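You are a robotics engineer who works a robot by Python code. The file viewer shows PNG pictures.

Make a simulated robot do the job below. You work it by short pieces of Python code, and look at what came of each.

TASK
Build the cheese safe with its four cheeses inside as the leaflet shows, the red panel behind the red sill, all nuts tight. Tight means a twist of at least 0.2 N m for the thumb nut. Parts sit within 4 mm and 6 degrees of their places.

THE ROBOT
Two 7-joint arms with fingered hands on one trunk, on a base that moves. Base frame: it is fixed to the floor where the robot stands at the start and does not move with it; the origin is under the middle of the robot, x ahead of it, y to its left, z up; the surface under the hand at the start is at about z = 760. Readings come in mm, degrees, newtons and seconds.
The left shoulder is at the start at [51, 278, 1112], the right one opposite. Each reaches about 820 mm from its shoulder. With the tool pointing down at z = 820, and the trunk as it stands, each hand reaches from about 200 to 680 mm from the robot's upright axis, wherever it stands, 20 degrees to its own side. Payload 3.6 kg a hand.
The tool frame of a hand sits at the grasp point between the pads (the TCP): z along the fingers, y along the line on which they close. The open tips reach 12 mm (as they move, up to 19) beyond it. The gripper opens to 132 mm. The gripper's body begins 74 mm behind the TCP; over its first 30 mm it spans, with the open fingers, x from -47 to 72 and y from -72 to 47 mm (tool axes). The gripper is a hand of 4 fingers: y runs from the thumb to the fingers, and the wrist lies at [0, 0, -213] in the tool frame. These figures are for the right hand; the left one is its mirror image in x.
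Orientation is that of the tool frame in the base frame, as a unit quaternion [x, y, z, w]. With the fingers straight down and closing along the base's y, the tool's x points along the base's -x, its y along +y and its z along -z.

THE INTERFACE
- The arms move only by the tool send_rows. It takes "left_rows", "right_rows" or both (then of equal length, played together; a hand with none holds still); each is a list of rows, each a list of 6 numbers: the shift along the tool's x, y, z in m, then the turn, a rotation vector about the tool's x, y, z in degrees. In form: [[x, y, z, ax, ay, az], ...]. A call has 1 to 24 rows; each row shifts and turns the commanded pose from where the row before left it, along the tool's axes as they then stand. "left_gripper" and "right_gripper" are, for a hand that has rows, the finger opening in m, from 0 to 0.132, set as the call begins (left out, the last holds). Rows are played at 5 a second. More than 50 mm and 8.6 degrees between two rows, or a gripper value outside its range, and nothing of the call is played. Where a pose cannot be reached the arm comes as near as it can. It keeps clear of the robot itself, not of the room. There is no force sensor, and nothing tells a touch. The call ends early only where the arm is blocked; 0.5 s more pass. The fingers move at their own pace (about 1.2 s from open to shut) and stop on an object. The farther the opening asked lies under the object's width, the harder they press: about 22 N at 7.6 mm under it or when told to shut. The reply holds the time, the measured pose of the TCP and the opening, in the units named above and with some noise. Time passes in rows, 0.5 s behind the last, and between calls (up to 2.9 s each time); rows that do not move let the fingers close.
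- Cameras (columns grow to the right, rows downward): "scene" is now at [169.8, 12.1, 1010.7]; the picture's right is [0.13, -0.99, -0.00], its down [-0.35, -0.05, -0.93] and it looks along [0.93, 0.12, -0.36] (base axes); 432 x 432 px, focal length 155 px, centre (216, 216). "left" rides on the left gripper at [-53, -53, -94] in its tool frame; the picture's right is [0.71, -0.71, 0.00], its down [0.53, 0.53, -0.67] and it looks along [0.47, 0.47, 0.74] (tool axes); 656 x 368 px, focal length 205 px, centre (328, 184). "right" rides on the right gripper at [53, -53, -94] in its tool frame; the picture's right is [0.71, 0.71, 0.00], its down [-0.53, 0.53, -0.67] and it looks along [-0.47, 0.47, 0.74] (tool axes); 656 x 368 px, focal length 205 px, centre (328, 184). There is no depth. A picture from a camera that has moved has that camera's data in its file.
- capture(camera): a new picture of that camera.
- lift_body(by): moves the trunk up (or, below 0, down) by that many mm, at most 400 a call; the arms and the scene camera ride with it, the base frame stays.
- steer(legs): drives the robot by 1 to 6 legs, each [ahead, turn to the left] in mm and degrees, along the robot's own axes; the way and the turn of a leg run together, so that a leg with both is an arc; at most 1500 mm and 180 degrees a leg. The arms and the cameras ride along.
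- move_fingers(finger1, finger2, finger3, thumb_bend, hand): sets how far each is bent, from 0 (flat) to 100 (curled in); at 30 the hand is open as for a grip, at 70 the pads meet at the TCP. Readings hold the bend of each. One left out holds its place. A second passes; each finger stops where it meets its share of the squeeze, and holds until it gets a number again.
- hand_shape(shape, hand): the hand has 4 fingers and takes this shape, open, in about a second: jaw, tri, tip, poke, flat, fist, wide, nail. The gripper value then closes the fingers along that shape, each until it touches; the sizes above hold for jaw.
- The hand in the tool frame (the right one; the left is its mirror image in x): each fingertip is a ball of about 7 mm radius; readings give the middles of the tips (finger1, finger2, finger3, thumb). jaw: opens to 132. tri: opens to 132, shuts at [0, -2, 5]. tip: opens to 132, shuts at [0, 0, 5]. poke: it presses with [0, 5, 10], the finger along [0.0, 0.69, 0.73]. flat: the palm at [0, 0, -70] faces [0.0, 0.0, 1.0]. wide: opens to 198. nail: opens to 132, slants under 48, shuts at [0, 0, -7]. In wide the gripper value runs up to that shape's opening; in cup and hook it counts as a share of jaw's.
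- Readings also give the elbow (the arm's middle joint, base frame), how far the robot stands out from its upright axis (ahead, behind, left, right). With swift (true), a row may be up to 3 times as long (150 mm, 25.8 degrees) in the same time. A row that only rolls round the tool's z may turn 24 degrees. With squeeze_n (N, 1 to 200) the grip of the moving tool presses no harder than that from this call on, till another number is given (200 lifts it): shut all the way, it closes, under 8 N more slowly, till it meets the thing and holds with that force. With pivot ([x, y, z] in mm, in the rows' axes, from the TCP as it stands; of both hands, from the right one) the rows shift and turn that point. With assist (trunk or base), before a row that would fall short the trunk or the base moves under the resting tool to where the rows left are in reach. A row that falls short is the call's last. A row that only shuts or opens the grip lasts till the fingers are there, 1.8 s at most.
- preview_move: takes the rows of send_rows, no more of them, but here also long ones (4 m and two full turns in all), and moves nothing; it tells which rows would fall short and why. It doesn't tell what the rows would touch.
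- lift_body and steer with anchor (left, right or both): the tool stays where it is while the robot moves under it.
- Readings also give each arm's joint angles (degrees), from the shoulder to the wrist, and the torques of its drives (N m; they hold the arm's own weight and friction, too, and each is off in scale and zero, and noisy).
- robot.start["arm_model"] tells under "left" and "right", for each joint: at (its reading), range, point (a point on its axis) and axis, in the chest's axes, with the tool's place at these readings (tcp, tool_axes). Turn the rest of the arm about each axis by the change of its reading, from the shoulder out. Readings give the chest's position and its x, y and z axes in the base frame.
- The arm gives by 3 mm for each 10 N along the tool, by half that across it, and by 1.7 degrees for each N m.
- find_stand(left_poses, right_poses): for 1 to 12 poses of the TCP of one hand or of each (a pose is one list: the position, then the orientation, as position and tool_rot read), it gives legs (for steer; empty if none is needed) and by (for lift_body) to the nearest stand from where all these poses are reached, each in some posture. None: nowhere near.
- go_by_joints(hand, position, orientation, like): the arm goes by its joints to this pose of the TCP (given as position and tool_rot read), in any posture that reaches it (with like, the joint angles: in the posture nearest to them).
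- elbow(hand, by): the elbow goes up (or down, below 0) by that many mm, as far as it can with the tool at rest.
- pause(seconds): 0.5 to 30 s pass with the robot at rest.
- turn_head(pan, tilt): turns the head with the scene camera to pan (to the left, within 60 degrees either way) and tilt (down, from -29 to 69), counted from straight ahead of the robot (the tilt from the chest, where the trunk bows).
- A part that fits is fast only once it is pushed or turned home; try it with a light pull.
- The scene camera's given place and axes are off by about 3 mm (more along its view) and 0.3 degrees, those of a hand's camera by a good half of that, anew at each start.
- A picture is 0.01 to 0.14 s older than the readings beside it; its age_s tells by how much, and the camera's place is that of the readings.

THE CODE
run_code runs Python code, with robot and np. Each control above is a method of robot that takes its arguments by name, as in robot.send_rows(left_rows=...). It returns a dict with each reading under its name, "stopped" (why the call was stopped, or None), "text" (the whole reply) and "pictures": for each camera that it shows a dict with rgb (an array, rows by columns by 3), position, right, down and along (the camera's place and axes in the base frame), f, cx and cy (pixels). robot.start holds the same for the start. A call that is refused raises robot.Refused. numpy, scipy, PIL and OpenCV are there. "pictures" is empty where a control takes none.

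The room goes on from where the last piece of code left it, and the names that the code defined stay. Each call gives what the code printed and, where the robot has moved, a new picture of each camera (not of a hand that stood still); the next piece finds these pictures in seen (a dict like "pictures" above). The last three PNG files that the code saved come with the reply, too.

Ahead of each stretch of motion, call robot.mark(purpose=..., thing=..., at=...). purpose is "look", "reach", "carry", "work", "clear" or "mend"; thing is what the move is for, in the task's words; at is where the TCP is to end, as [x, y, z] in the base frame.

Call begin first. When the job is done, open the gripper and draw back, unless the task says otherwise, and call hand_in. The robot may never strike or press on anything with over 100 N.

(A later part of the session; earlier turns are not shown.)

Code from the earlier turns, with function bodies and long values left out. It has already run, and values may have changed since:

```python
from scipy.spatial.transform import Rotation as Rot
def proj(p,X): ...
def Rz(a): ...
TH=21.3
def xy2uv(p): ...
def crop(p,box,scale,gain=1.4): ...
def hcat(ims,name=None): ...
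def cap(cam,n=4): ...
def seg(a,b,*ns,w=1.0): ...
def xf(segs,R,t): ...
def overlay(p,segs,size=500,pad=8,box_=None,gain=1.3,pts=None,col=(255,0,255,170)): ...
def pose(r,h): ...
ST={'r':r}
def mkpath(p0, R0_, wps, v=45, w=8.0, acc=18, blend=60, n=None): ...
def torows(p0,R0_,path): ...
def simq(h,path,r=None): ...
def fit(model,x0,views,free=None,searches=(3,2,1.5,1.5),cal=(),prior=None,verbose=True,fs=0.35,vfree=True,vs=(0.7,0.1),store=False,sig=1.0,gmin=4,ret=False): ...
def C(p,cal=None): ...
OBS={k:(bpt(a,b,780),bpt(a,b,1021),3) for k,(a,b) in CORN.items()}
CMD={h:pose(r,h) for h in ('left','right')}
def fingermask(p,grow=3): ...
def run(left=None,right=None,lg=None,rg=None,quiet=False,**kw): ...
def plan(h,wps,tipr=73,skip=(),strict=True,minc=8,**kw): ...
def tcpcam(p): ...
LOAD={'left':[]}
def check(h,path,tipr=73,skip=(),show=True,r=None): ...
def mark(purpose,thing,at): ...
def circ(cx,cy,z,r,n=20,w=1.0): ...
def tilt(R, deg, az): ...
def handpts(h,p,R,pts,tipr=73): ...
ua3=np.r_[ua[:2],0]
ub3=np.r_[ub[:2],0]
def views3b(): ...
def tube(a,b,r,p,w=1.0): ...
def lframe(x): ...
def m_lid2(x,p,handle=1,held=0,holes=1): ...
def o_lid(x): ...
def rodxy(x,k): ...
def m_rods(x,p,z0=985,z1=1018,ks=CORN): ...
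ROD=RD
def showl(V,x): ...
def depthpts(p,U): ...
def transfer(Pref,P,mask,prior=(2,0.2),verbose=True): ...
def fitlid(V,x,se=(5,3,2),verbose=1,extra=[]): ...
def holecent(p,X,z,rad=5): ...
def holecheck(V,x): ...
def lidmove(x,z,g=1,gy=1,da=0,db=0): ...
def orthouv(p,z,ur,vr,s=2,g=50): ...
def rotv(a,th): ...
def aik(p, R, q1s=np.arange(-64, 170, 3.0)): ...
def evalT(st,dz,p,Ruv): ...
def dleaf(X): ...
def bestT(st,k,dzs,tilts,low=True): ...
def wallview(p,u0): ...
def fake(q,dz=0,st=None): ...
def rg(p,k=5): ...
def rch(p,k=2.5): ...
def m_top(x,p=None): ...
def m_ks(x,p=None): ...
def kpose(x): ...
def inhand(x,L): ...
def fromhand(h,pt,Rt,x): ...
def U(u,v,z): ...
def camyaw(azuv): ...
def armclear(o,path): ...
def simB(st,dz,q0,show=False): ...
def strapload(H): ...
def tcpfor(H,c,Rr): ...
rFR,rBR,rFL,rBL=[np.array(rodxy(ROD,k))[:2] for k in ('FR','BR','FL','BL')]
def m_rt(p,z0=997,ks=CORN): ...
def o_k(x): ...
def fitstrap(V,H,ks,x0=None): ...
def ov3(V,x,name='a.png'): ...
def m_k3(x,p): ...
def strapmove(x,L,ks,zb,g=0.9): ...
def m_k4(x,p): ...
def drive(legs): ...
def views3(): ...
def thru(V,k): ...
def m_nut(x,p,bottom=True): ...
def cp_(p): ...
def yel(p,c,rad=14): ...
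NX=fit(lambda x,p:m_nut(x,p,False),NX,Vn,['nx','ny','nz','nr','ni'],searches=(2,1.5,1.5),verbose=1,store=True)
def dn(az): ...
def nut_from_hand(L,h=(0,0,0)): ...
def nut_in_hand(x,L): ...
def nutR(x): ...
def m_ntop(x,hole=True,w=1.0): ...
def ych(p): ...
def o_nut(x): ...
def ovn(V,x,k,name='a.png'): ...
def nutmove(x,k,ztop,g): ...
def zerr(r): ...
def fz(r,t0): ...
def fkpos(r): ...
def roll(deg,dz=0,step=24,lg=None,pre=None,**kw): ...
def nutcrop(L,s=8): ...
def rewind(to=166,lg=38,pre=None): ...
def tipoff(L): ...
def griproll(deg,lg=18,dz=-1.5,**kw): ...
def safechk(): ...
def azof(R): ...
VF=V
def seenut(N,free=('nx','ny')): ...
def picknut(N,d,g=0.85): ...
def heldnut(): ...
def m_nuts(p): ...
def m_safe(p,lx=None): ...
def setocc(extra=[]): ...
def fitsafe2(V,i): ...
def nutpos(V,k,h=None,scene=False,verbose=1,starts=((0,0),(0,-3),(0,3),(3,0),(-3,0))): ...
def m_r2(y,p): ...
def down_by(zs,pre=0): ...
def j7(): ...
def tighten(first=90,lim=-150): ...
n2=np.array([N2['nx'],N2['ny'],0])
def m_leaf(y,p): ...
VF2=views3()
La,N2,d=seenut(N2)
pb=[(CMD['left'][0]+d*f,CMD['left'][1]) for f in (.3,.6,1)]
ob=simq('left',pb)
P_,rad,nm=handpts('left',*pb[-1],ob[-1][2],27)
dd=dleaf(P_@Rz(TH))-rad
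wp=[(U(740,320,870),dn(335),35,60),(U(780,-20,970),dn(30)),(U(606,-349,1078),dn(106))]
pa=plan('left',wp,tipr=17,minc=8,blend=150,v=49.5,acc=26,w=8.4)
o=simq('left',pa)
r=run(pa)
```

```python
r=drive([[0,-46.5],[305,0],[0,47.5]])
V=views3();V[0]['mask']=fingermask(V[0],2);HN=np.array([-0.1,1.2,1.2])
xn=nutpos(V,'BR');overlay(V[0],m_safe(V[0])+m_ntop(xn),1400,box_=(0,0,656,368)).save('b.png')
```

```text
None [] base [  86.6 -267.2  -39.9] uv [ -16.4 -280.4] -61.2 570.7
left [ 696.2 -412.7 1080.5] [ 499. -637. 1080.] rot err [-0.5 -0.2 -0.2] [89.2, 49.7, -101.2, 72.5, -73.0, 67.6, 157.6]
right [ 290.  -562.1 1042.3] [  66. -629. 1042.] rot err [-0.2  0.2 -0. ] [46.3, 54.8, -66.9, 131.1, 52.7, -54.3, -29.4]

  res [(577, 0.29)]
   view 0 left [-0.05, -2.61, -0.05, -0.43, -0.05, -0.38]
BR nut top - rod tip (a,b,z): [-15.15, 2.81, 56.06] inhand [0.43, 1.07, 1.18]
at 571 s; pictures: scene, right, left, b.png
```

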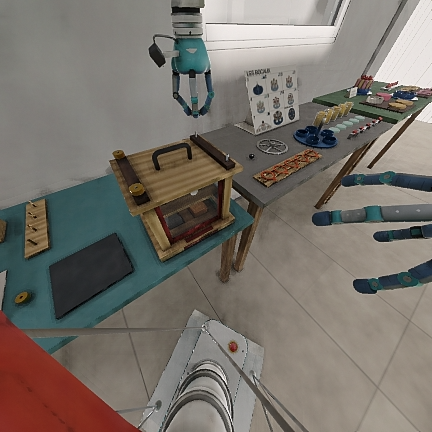

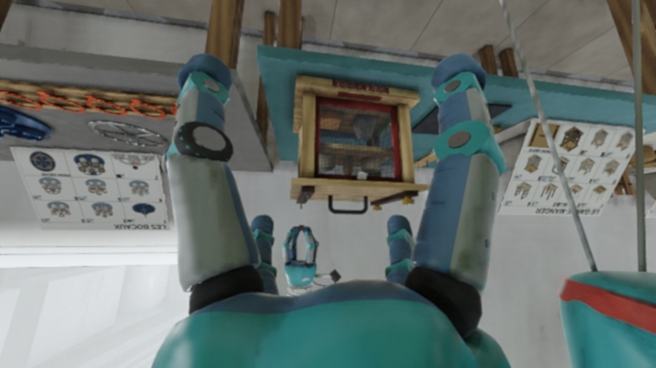

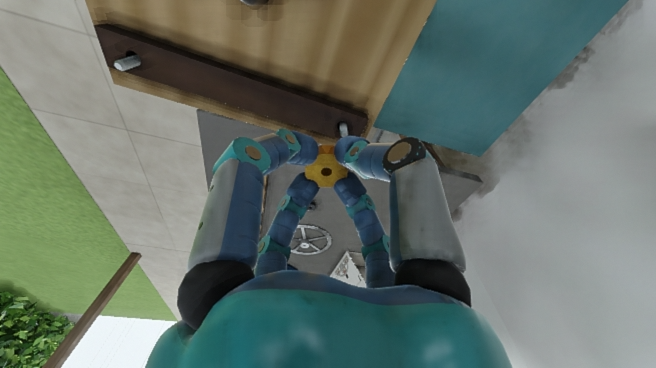

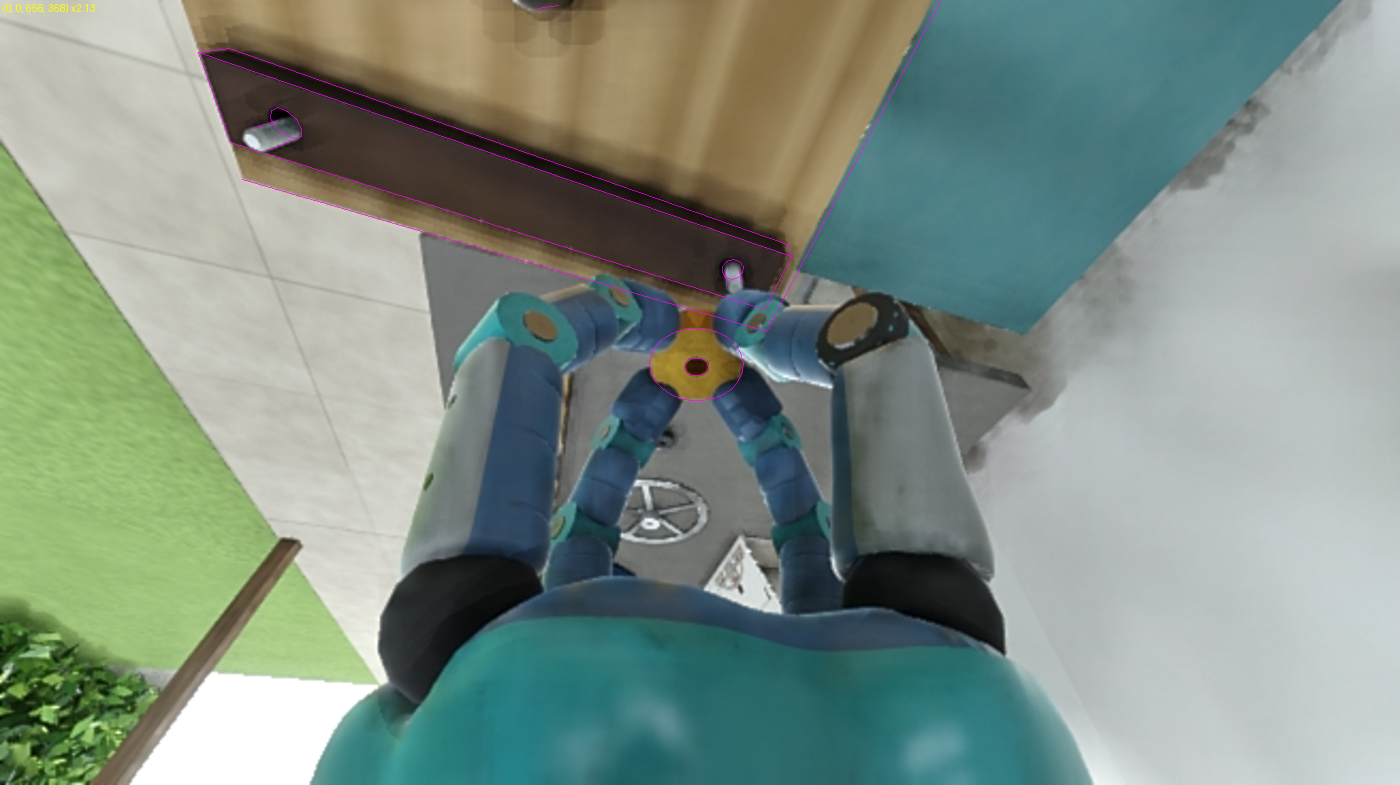

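```python
Rt=tcpcam(V[0])[1];print('tool axis',np.degrees(Rt[:2,2]))
tg=nutmove(xn,'BR',21.5,0.95);Rn=Rz(7)@CMD['left'][1]
r=run(mkpath(*CMD['left'],[(tg+[0,0,10],Rn,12),(tg,Rn,4)]));T0=np.array(r['left_joint torques']);T0[6]=0
d0=V[0]['d'];V=views3();V[0]['mask']=fingermask(V[0],1);V[0]['d']=d0*.5;xn=nutpos(V,'BR');ovn(V,xn,'BR');print('tool axis',np.degrees(tcpcam(V[0])[1][:2,2]))
def ovr(V,x,k):
    c=np.array([x['nx'],x['ny'],x['nz']]);rr=rodxy(ROD,k);p=V[2];p['vs']=(2,.2);setocc();fit(lambda y,p:m_safe(p),{},[p],free=[],searches=(4,2.5,1.5),store=True,verbose=2)
    u=proj(C(p),c-[0,0,14]).astype(int);hw=20;sg=m_nut(x,p)+tube(np.r_[rr[:2],1005.7],np.r_[rr[:2],1021.5],3,p)
    return overlay(p,sg,600,box_=(int(u[0]-hw),int(u[1]-hw),int(u[0]+hw),int(u[1]+hw)),gain=1.3,col=(255,0,255,120))
hcat([overlay(V[0],m_safe(V[0]),1100,box_=(0,0,456,260)),ovr(V,xn,'BR')]).save('b.png')
```

```text
tool axis [ 0.1 -1. ]
move [ 14.4  -2.7 -34.6]
t=573.1 left pos [ 710.5 -410.6 1047.6] yaw -180.80 err [-0.2 -0.   1.7] [-0.35, -0.34, -0.1] gap 22.9 stopped None
   q [85.7, 46.8, -101.9, 66.5, -73.1, 65.2, 161.3] elbow [599.4, -164.5, 1375.1] chest [90.2, -272.3, 1341.2] tq [16.11, 4.27, 6.04, -0.82, -0.21, 0.08, 0.03]

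  res [(469, 0.29)]
   view 0 left [0.87, -3.29, -1.68, -0.28, -0.13, -0.45]
BR nut top - rod tip (a,b,z): [-0.69, -1.85, 22.47] inhand [0.43, 1.18, 1.21]
tool axis [ 0.2 -0.9]

  res [(1007, 0.35)]
   view 0 right [-0.09, 1.18, -1.24, 0.08, 0.08, -0.04]
at 573 s; pictures: scene, left, a.png, b.png
```

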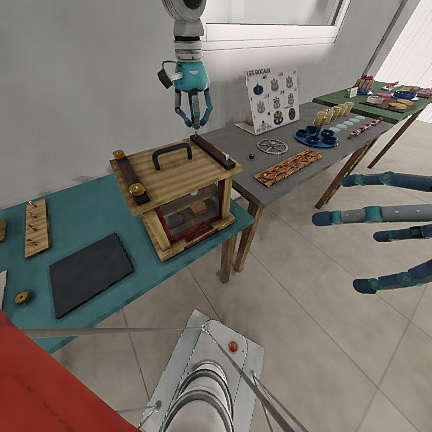

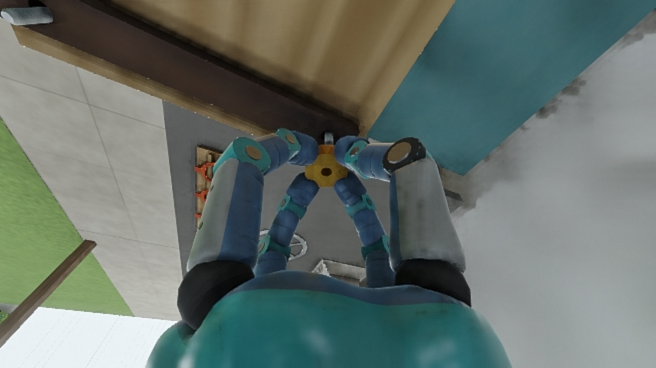

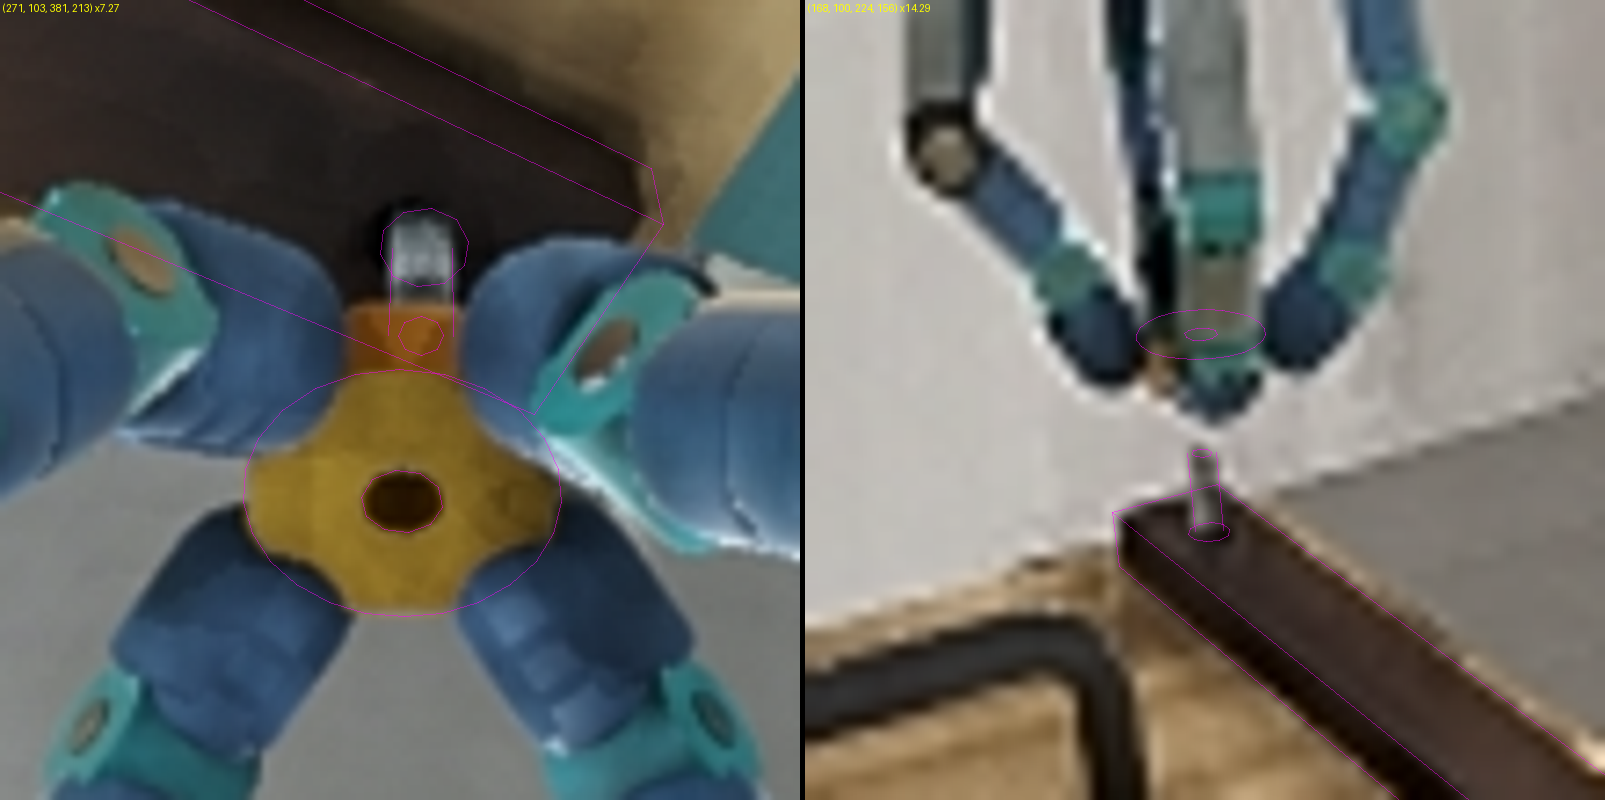

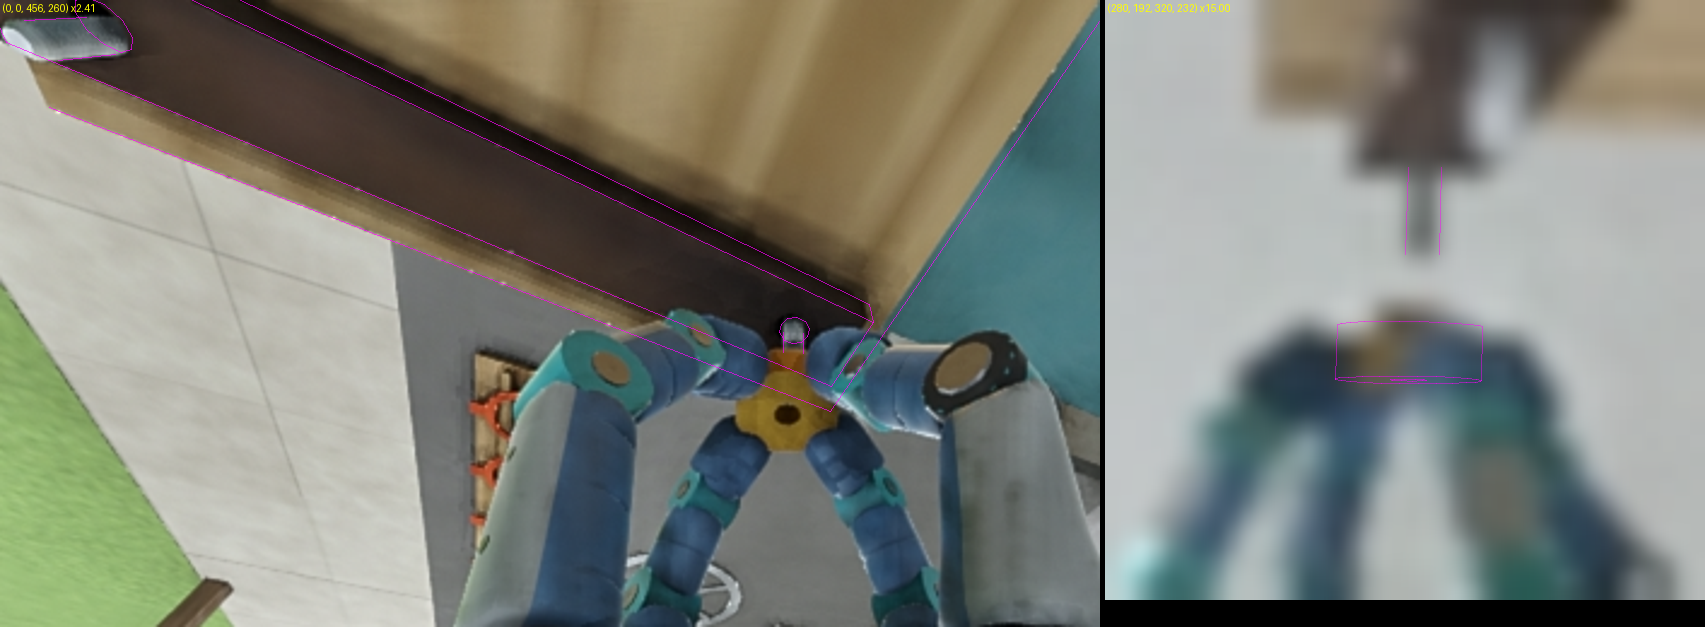

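```python
def upright(L,g=0.8):
    z=tcpcam(L)[1][:,2];return Rot.from_rotvec(g*np.cross(z,[0,0,-1.])).as_matrix()@CMD['left'][1]
HN=nut_in_hand(xn,V[0])[0]
tg=nutmove(xn,'BR',17.5,0.75);Rn=upright(V[0])
r=run(mkpath(*CMD['left'],[(tg,Rn,3)]));T0=(T0+np.array(r['left_joint torques']))/2;T0[6]=0
d0=V[0]['d'];V=views3();V[0]['mask']=fingermask(V[0],1);V[0]['d']=d0*.7;xn=nutpos(V,'BR');ovn(V,xn,'BR');print('tool axis',np.degrees(tcpcam(V[0])[1][:2,2]))
hcat([overlay(V[0],m_safe(V[0]),1100,box_=(0,0,456,260)),ovr(V,xn,'BR')]).save('b.png')
```

```text
move [ 0.5  1.4 -5. ]
t=574.0 left pos [ 709.9 -410.5 1041.4] yaw -180.80 err [-0.8 -1.4  0.4] [-0.37, -0.06, -0.1] gap 22.9 stopped None
   q [85.1, 46.1, -102.0, 65.4, -72.9, 65.6, 160.7] elbow [597.5, -168.1, 1370.1] chest [90.3, -272.1, 1341.3] tq [15.61, 5.12, 5.91, -0.49, -0.23, 0.03, 0.03]

  res [(481, 0.19)]
   view 0 left [1.24, -2.71, -1.97, -0.3, -0.16, -0.47]
BR nut top - rod tip (a,b,z): [1.35, -0.32, 18.41] inhand [0.44, 1.22, 1.27]
tool axis [-0.2 -0.3]

  res [(998, 0.34)]
   view 0 right [-0.1, 1.25, -1.22, 0.09, 0.06, -0.06]
at 574 s; pictures: scene, left, a.png, b.png
```

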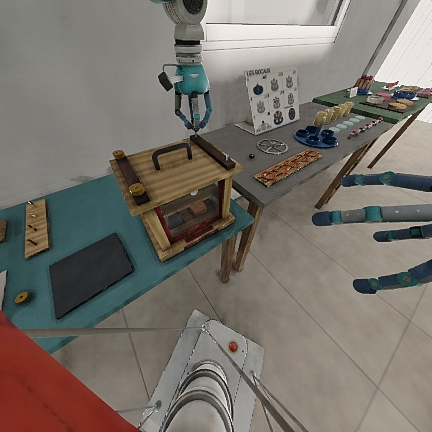

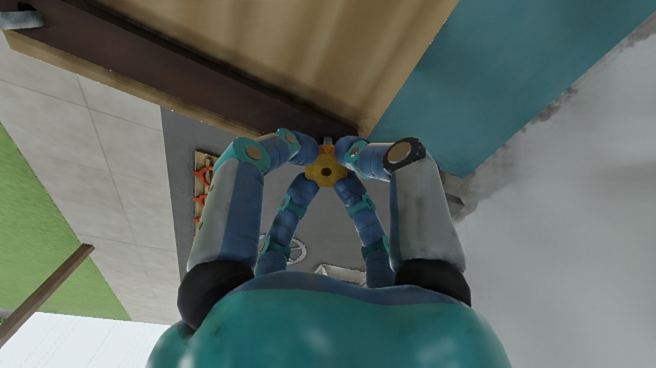

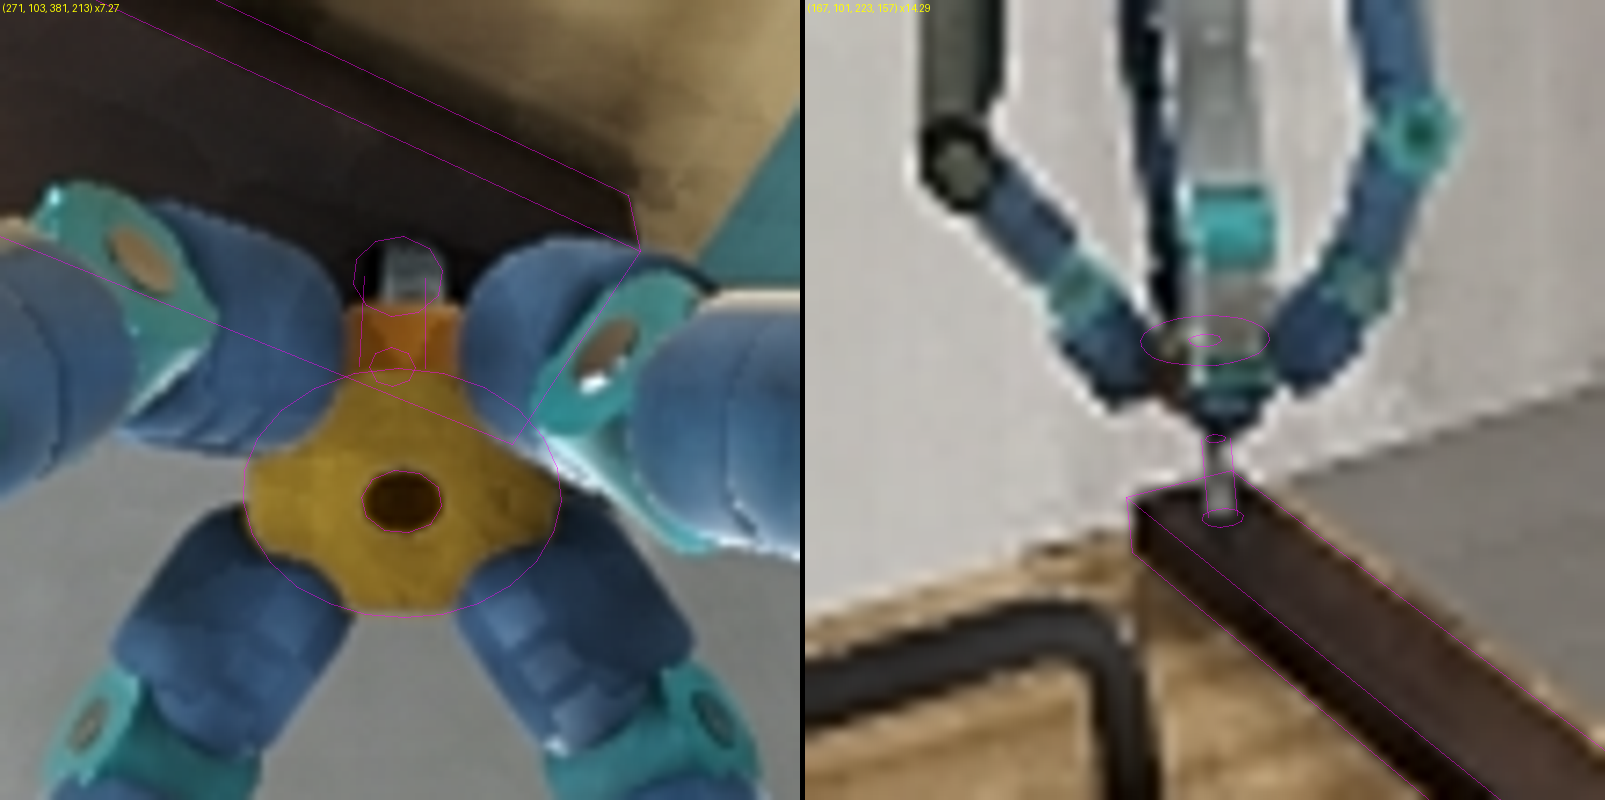

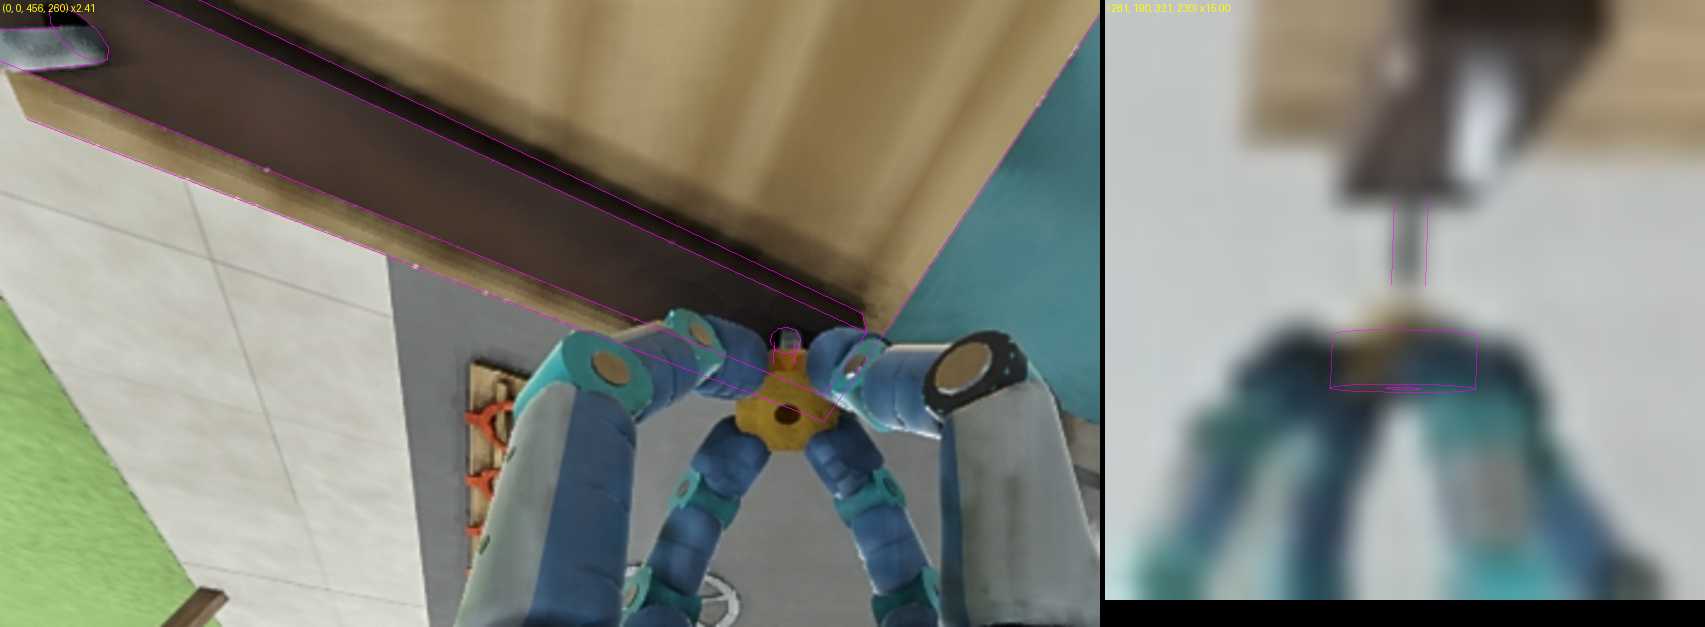

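```python
print(np.round(fkpos(r)-CMD['left'][0],1))
F=down_by((1,2.5,4,5.5,7),pre=0.45*ua3+0.45*ub3)
if F[2]<3:
    F=down_by((2.5,5,7.5,9.6))
L=cap('left');print(tipoff(L));R=cap('right');hcat([crop(L,(271,103,381,213),6,1.4),crop(R,(281,180,321,220),16,1.3)]).save('a.png')
```

```text
[-0.1 -1.3  2.2]
t 575.5 F [ 0.1 -0.3 -0.5] fk [-0.4 -0.2  0.7] [[-14.4, 0.2, 3.2], [-0.3, 15.1, 3.7], [14.4, -0.1, 4.1], [-0.1, -14.0, 4.1]]
t 576.9 F [1.2 1.4 1.2] fk [-0.5 -1.4  2.5] [[-14.4, 0.2, 3.2], [-0.3, 15.1, 3.7], [14.4, -0.1, 4.1], [-0.1, -14.0, 4.1]]
(-1.27, array([1. , 1.9, 2.5]))
at 577 s; pictures: scene, left, a.png
```

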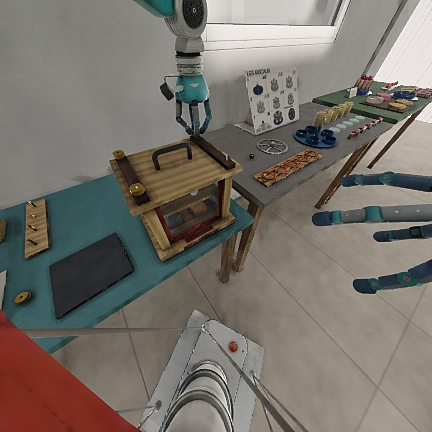

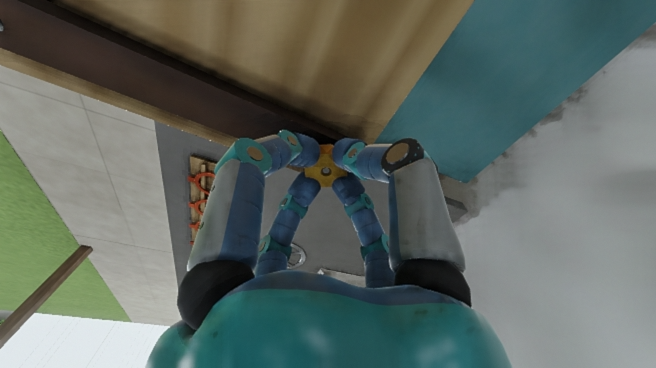

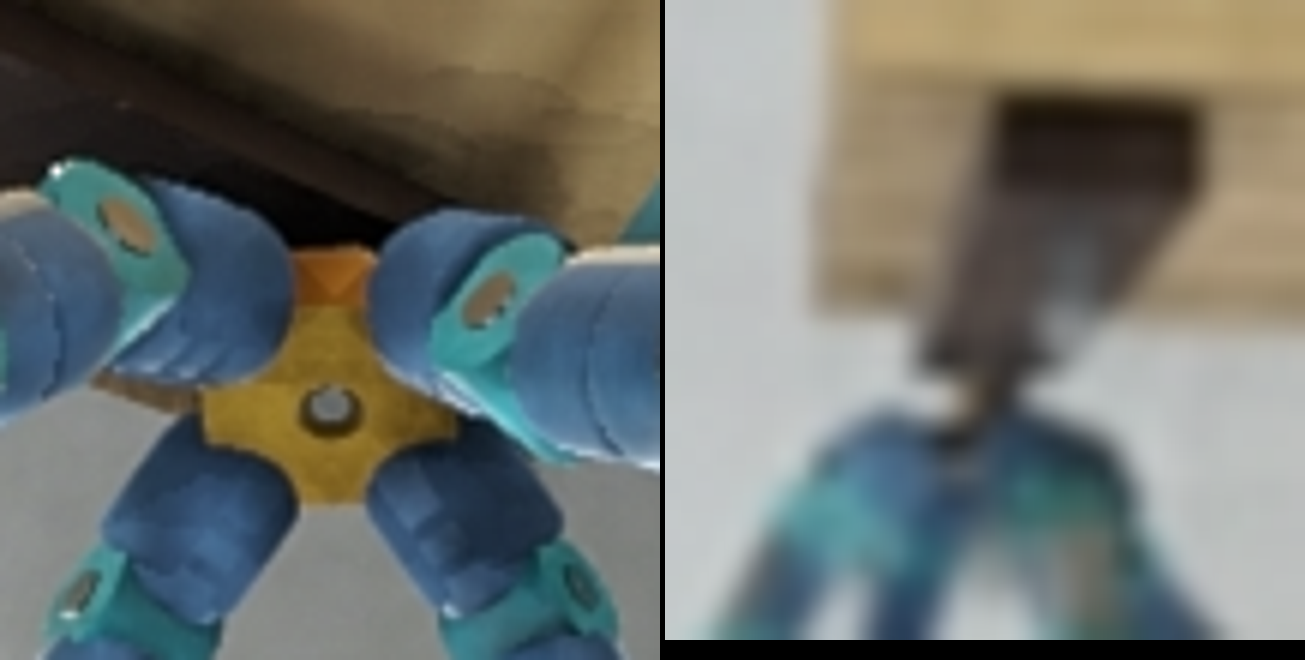

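```python
mark('work','thumb nut',CMD['left'][0])
r=roll(j7()+167,dz=-1.0);L=cap('left');print(tipoff(L));ims=[nutcrop(L)]
r=rewind(167,38,pre=np.array([0,0,-0.4]));L=cap('left');t=tipoff(L);print(t);ims.append(nutcrop(L))
hcat(ims).save('a.png')
```

```text
t 580.4 None [] j7 -165.3 tq7 -0.05 F [ 1.2 -0.5  2.8] fk [-0.9 -0.4  2.2] roterr [-0.5 -0.4 -0.3] gap 21.2 [[-14.4, 0.2, 3.2], [-0.3, 15.1, 3.7], [14.4, -0.1, 4.1], [-0.1, -14.0, 4.1]]
(-0.55, array([1. , 1.9, 1.7]))
rewound t 585.0 None j7 164.8 tq7 0.08 F [ 0.2 -0.4 -0.3] fk [-0.3 -1.7  2.8] gap 37.7
(-0.49, array([0.6, 1. , 1.3]))
at 585 s; pictures: scene, left, a.png
```

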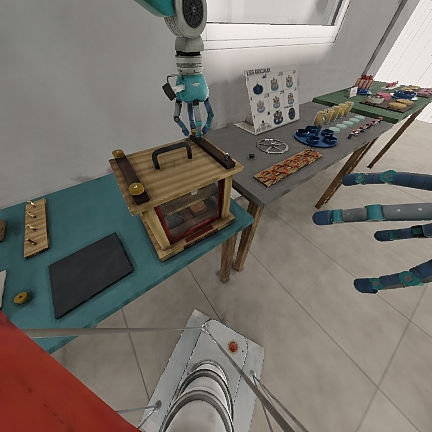

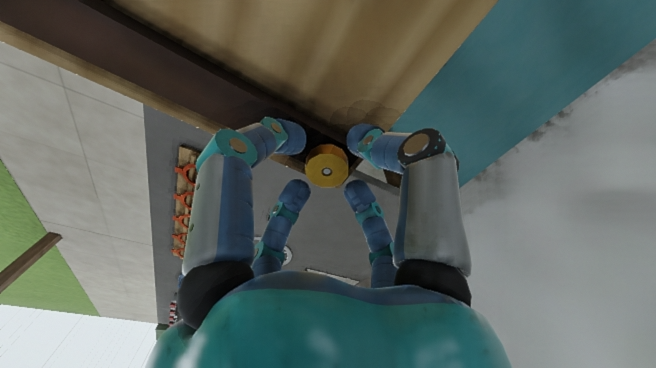

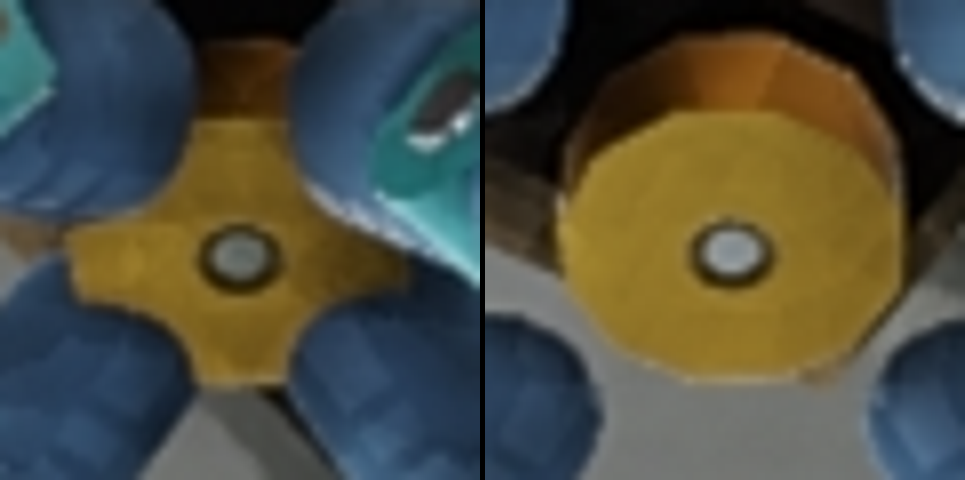

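```python
ims=[]
r=griproll(j7()+167,dz=-1.6);L=cap('left');print(tipoff(L));ims.append(nutcrop(L))
assert abs(r['left_joint torques'][6])<0.13
r=rewind(167,38,pre=np.array([0,0,-0.2]));L=cap('left');print(tipoff(L));ims.append(nutcrop(L))
r=griproll(j7()+167,dz=-1.6);L=cap('left');print(tipoff(L));ims.append(nutcrop(L))
r=rewind(110,38,pre=np.array([0,0,0.7]));L=cap('left');print(tipoff(L));ims.append(nutcrop(L))
hcat(ims).save('a.png')
```

```text
t 589.2 None j7 -165.4 tq7 -0.03 F [-2.2 -0.7  0.6] fk [-2.1 -2.7  2.8] roterr [-0.4 -0.1 -0.3] gap 25.0 [[-15.9, -0.2, 3.5], [-0.2, 15.8, 4.3], [16.8, 0.2, 3.8], [-0.1, -15.8, 3.7]]
(0.16, array([ 0.7,  1. , -0.6]))
rewound t 593.8 None j7 165.5 tq7 0.06 F [ 0.1 -0.5 -0.3] fk [-1.2 -0.2  2. ] gap 37.5
(0.21, array([ 0.5,  1.9, -0.4]))
t 598.0 None j7 -165.2 tq7 -0.05 F [-1.2  0.6 -0.1] fk [-2.   0.2  2.2] roterr [-0.5 -0.2 -0.2] gap 23.7 [[-15.5, -0.1, 3.9], [0.2, 17.0, 3.0], [16.3, 0.1, 4.3], [0.5, -15.7, 3.9]]
(0.44, array([ 1.2,  1.7, -1.4]))
rewound t 602.2 None j7 108.9 tq7 0.09 F [ 0.1 -0.3  0.4] fk [-0.6 -0.9  2.3] gap 37.1
(1.03, array([-0.1,  1.3, -1.2]))
at 602 s; pictures: scene, left, a.png
```

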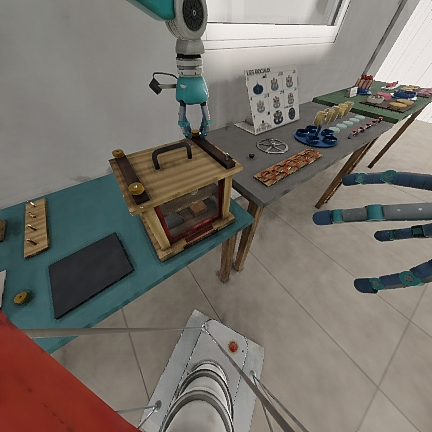

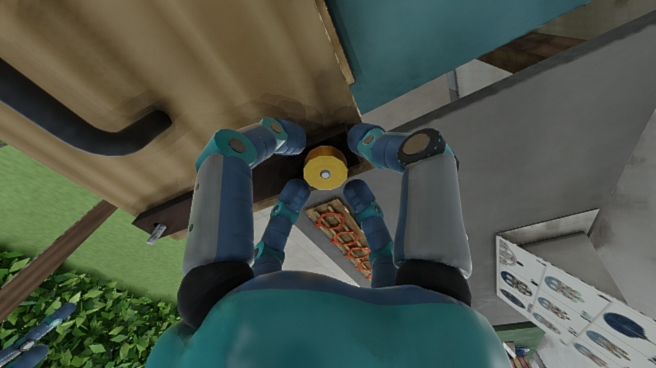

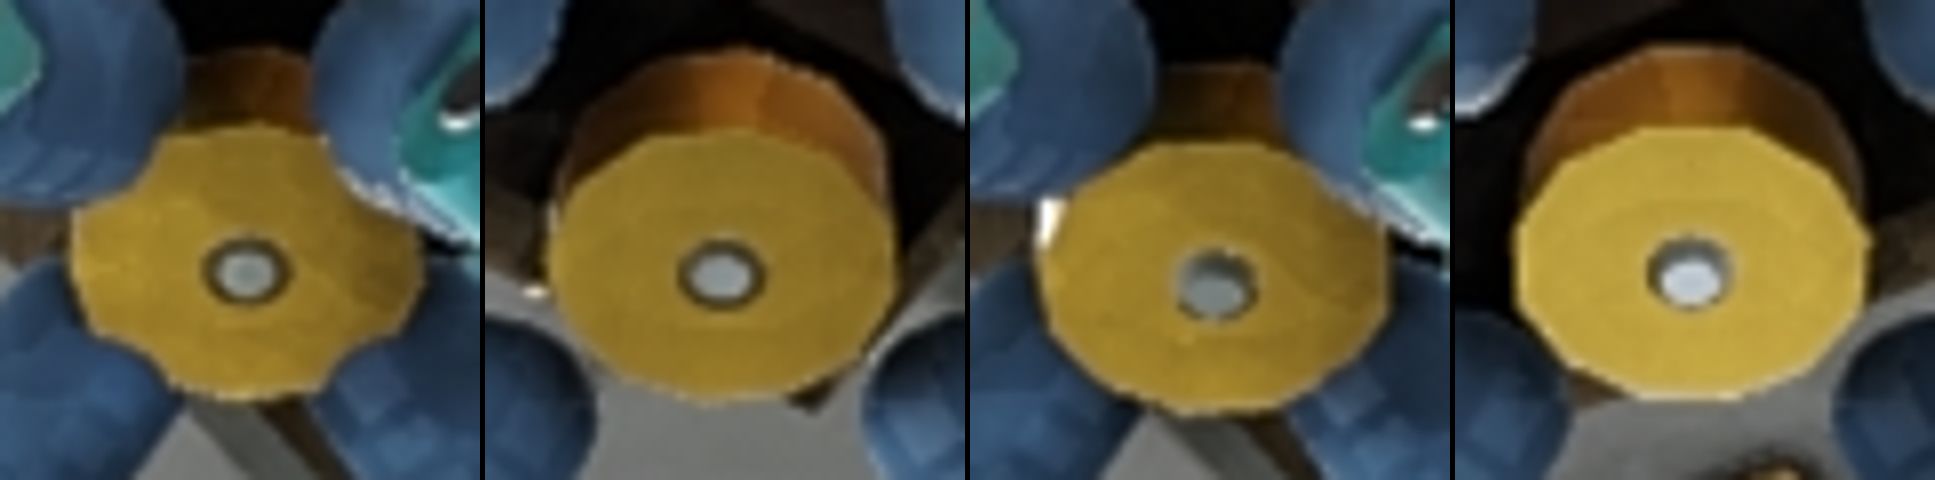

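```python
def tighten(first=185,lim=-160):
    r=griproll(first,lg=0,dz=-1.0);tq=[-r['left_joint torques'][6]]
    while tq[-1]<0.34 and j7()>lim+8 and len(tq)<5:
        st=min(np.clip((0.40-tq[-1])/0.0055,10,45),j7()-lim+6);r=roll(st,step=15);tq.append(-r['left_joint torques'][6])
    print('torques',tq);return tq
tq=tighten(185);nutcrop(cap('left')).save('a.png');P=safechk()
```

```text
t 605.1 None j7 -75.1 tq7 -0.14 F [-2.  -0.2 -0.2] fk [-2.  -0.3  2. ] roterr [-0.6 -0.2 -0.2] gap 17.9 [[-15.9, 0.5, 5.0], [-0.1, 16.0, 5.1], [15.4, -0.3, 5.6], [0.2, -15.5, 5.0]]
t 606.2 None [] j7 -119.9 tq7 -0.44 F [-2.5 -0.7 -0.4] fk [-1.  -0.   2.8] roterr [-0.4  0.   0.2] gap 17.9 [[-15.9, 0.5, 5.0], [-0.1, 16.0, 5.1], [15.4, -0.3, 5.6], [0.2, -15.5, 5.0]]
torques [0.14, 0.44]
da=-0.24(0.21), db=-0.16(0.17), dy=-0.07(0.11)
  res [(793, 0.17)]
at 606 s; pictures: scene, left, a.png
```

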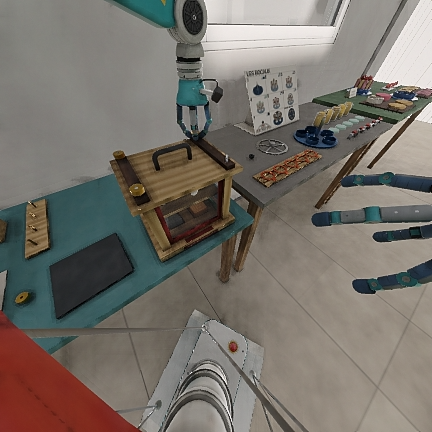

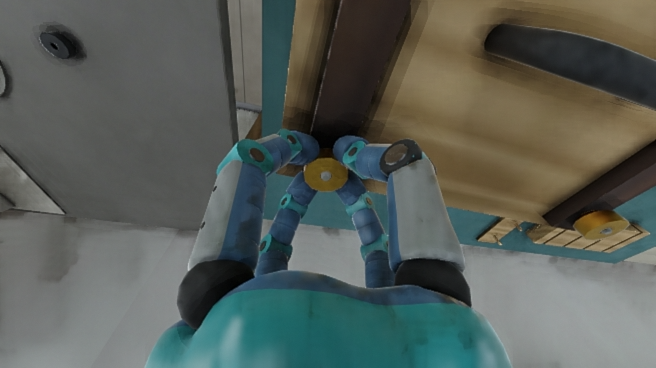

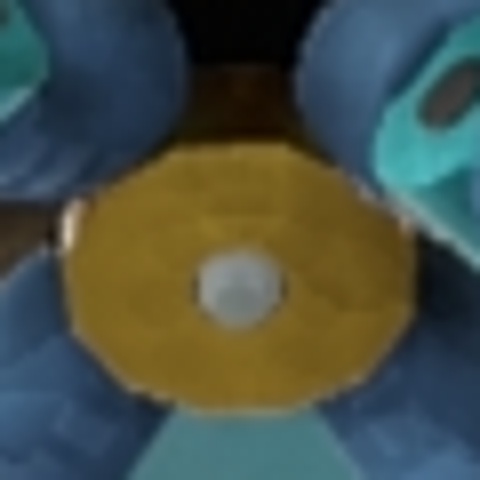

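```python
NUTTED=['FL','BL','BR'];LOAD['left']=[];OBS['nutBR']=(np.r_[rBR,1012],np.r_[rBR,1013],14)
p0,R0=CMD['left'];print(azof(R0))
NX['nz']=774.3;n1=np.array([NX['nx'],NX['ny'],0]);Rn=tilt(dn(274),8.5,TH+90)
ps=p0+[0,0,55]
wp=[(U(570,-340,1078),dn(225)),(U(510,-170,900),Rn),(U(455,-62,812),Rn,25)]
pa=mkpath(ps,R0,wp,blend=120,v=49,acc=24)+[(U(455,-52,790),Rn),(n1+[0,0,776],Rn)]
b=check('left',pa,26);o=simq('left',pa);print(np.round([a[0] for a in o[::3]+[o[-1]]]),xy2uv(o[-1][2][3]))
for i in (-3,-2,-1):
    P_,rad,nm=handpts('left',*pa[i],o[i][2],26);dd=dleaf(P_@Rz(TH)+[0,2,0])-rad;print({n:round(min(dd[j] for j in range(len(nm)) if nm[j]==n)) for n in set(nm)})
rows=torows(p0,R0,[(ps,R0)]+pa[1::2]+pa[-2:]);print(robot.preview_move(left_rows=rows)['text'][:600])
# the palm's real width, from a stored side picture
p=VF[1];pt,Rt=tcpcam(VF[0]);sg=sum([xf(circ(0,0,z,47,24),Rt,pt) for z in (-74,-100,-125)],[]);sg=[(a,b_,[],w) for a,b_,n,w in sg]
p2=VF2[1];pt,Rt=tcpcam(VF2[0]);sg2=[(a,b_,[],w) for a,b_,n,w in sum([xf(circ(0,0,z,47,24),Rt,pt) for z in (-74,-100,-125)],[])]
p3=cap('scene');pt,Rt=pose(ST['r'],'left');sg3=[(a,b_,[],w) for a,b_,n,w in sum([xf(circ(0,0,z,47,24),Rt,pt) for z in (-74,-100,-125,-160,-200)],[])]
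hcat([overlay(p,sg,600,15),overlay(p2,sg2,600,15),overlay(p3,sg3,600,15)]).save('a.png')
```

```text
191.2985474962508
left 22 rows; ik err 0.1 end q [  13.3   79.9 -102.9  101.2 -161.2   25.     9.1] elbow [ 507.1  140.  1266.4] near {'BR': (39, 'tip', 0), 'nutBR': (36, 'tip', 0), 'nutBL': (37, 'tip', 5), 'leafside': (9, 'finger', 21)}
[[  80.   51.  -87.   70.  -83.   75. -117.]
 [  75.   75.  -88.   99.  -86.   70.  -98.]
 [  67.   98.  -92.  117.  -90.   59.  -87.]
 [  57.  103. -100.  123. -103.   49.  -59.]
 [  43.   97. -106.  120. -121.   39.  -25.]
 [  32.   92. -108.  116. -138.   32.   -9.]
 [  19.   87. -105.  111. -156.   28.    5.]
 [  13.   80. -103.  101. -161.   25.    9.]
 [  13.   80. -103.  101. -161.   25.    9.]] [ 523.3  -53.7 1266.4]
{'palm': 31, 'wrist': 56, 'finger': 27, 'camera': 130, 'forearm': 70, 'upper': 237, 'tip': 37}
{'palm': 19, 'wrist': 42, 'finger': 16, 'camera': 120, 'forearm': 56, 'upper': 223, 'tip': 31}
{'palm': 17, 'wrist': 37, 'finger': 12, 'camera': 118, 'forearm': 51, 'upper': 215, 'tip': 22}
every row is in reach
left fingertips at the last pose, as now bent (base frame): [[460.0, 112.0, 765.0], [450.0, 133.0, 768.0], [431.0, 123.0, 768.0], [440.0, 104.0, 765.0]]
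at 606 s; pictures: scene, a.png
```

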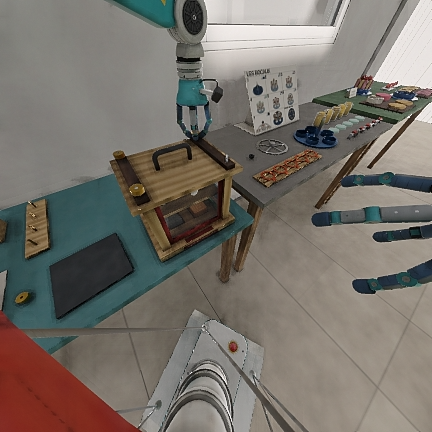

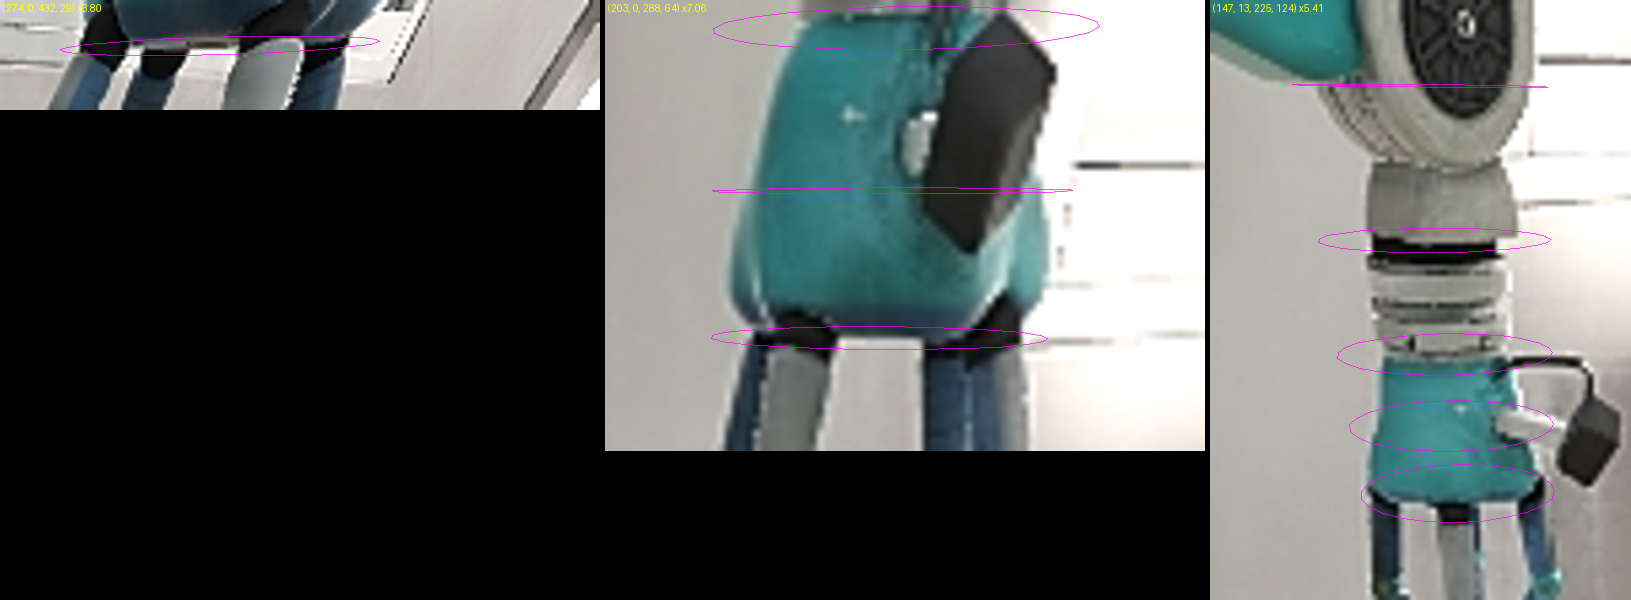

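```python
for t,az in ((8.5,90),(7,60),(8,70),(8,110),(6,90),(9,50),(0,0)):
    Rn=tilt(dn(274),t,TH+az);wp=[(U(570,-340,1078),dn(225)),(U(530,-170,900),Rn),(U(455,-62,812),Rn,25)]
    pa=mkpath(ps,R0,wp,blend=120,v=49,acc=24)+[(U(455,-52,790),Rn),(n1+[0,0,776],Rn)];o=simq('left',pa)
    P_,rad,nm=handpts('left',*pa[-1],o[-1][2],26);dd=dleaf(P_@Rz(TH)+[0,2,0])-rad
    print(t,az,np.round(o[-1][0]),np.round(xy2uv(o[-1][2][3])),{n:round(min(dd[j] for j in range(len(nm)) if nm[j]==n)) for n in ('palm','finger','wrist')})
```

```text
8.5 90 [  13.   80. -102.  101. -161.   25.    8.] [ 523.  -52. 1266.] {'palm': 17, 'finger': 12, 'wrist': 37}
7 60 [  -6.   80.  -79.  103. -163.   30.    2.] [ 500.   -9. 1264.] {'palm': 13, 'finger': 10, 'wrist': 36}
8 70 [   3.   80.  -90.  102. -164.   29.    6.] [ 511.  -29. 1264.] {'palm': 16, 'finger': 11, 'wrist': 38}
8 110 [  12.   81. -101.  100. -155.   21.    2.] [ 523.  -51. 1269.] {'palm': 16, 'finger': 11, 'wrist': 30}
6 90 [   7.   81.  -95.  101. -163.   23.    8.] [ 516.  -37. 1268.] {'palm': 13, 'finger': 10, 'wrist': 30}
9 50 [ -13.   78.  -70.  103. -164.   34.   -2.] [ 488.    7. 1258.] {'palm': 15, 'finger': 11, 'wrist': 41}
0 0 [ -13.   81.  -72.  100. -163.   19.   -2.] [ 491.    8. 1270.] {'palm': 2, 'finger': 6, 'wrist': 15}
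at 606 s; pictures: none, as the robot has not moved
```

```python
Rn=tilt(dn(274),8,TH+108)
mark('clear','thumb nut',ps)
r=run([CMD['left']],lg=39,quiet=True);print(r['left_finger_gap']);assert r['left_finger_gap']>34
r=run(mkpath(*CMD['left'],[(ps,None,28)]),quiet=True)
VF3=views3()
mark('reach','thumb nut',n1+[0,0,776])
pa=plan('left',[(U(570,-340,1078),dn(225)),(U(530,-180,900),Rn),(U(457,-68,812),Rn,25)],tipr=26,blend=120,v=49,acc=24)
r=run(pa)
La,N1,d=seenut(NX)
overlay(La,m_nut(N1,La)+[seg(U(540,-2,1025),U(390,-2,764)),seg(U(588,-2,762),U(390,-2,762))],1300,box_=(0,0,656,368)).save('a.png')
crop(VF3[0],(128,0,528,260),2.5,1.4).save('b.png')
```

```text
39.5
left 21 rows; ik err 0.2 end q [  16.6   86.3 -102.6  108.3 -152.1   24.4    0.1] elbow [ 513.4  144.4 1301.5] near {'BR': (39, 'tip', 0), 'nutBR': (36, 'tip', 0), 'BL': (39, 'tip', 5), 'nutBL': (35, 'tip', 5), 'leafside': (29, 'finger', 20)}
t=613.8 left pos [456.2 101.2 809.5] yaw -20.18 err [ 5.7 -1.5 -2.5] [-0.44, -0.0, -0.24] gap 39.5 stopped None
   q [16.3, 86.6, -101.8, 107.7, -150.6, 23.6, -1.9] elbow [510.6, 143.9, 1299.0] chest [90.2, -270.9, 1341.5] tq [2.0, 10.17, 1.74, 1.78, -0.1, 0.01, -0.02]
nx=441.80(0.17), ny=118.49(0.20)
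  res [(64, 0.15)]
[457.4 101.1 808.3] [-15.6  17.4 -34. ]
at 614 s; pictures: scene, left, a.png, b.png
```

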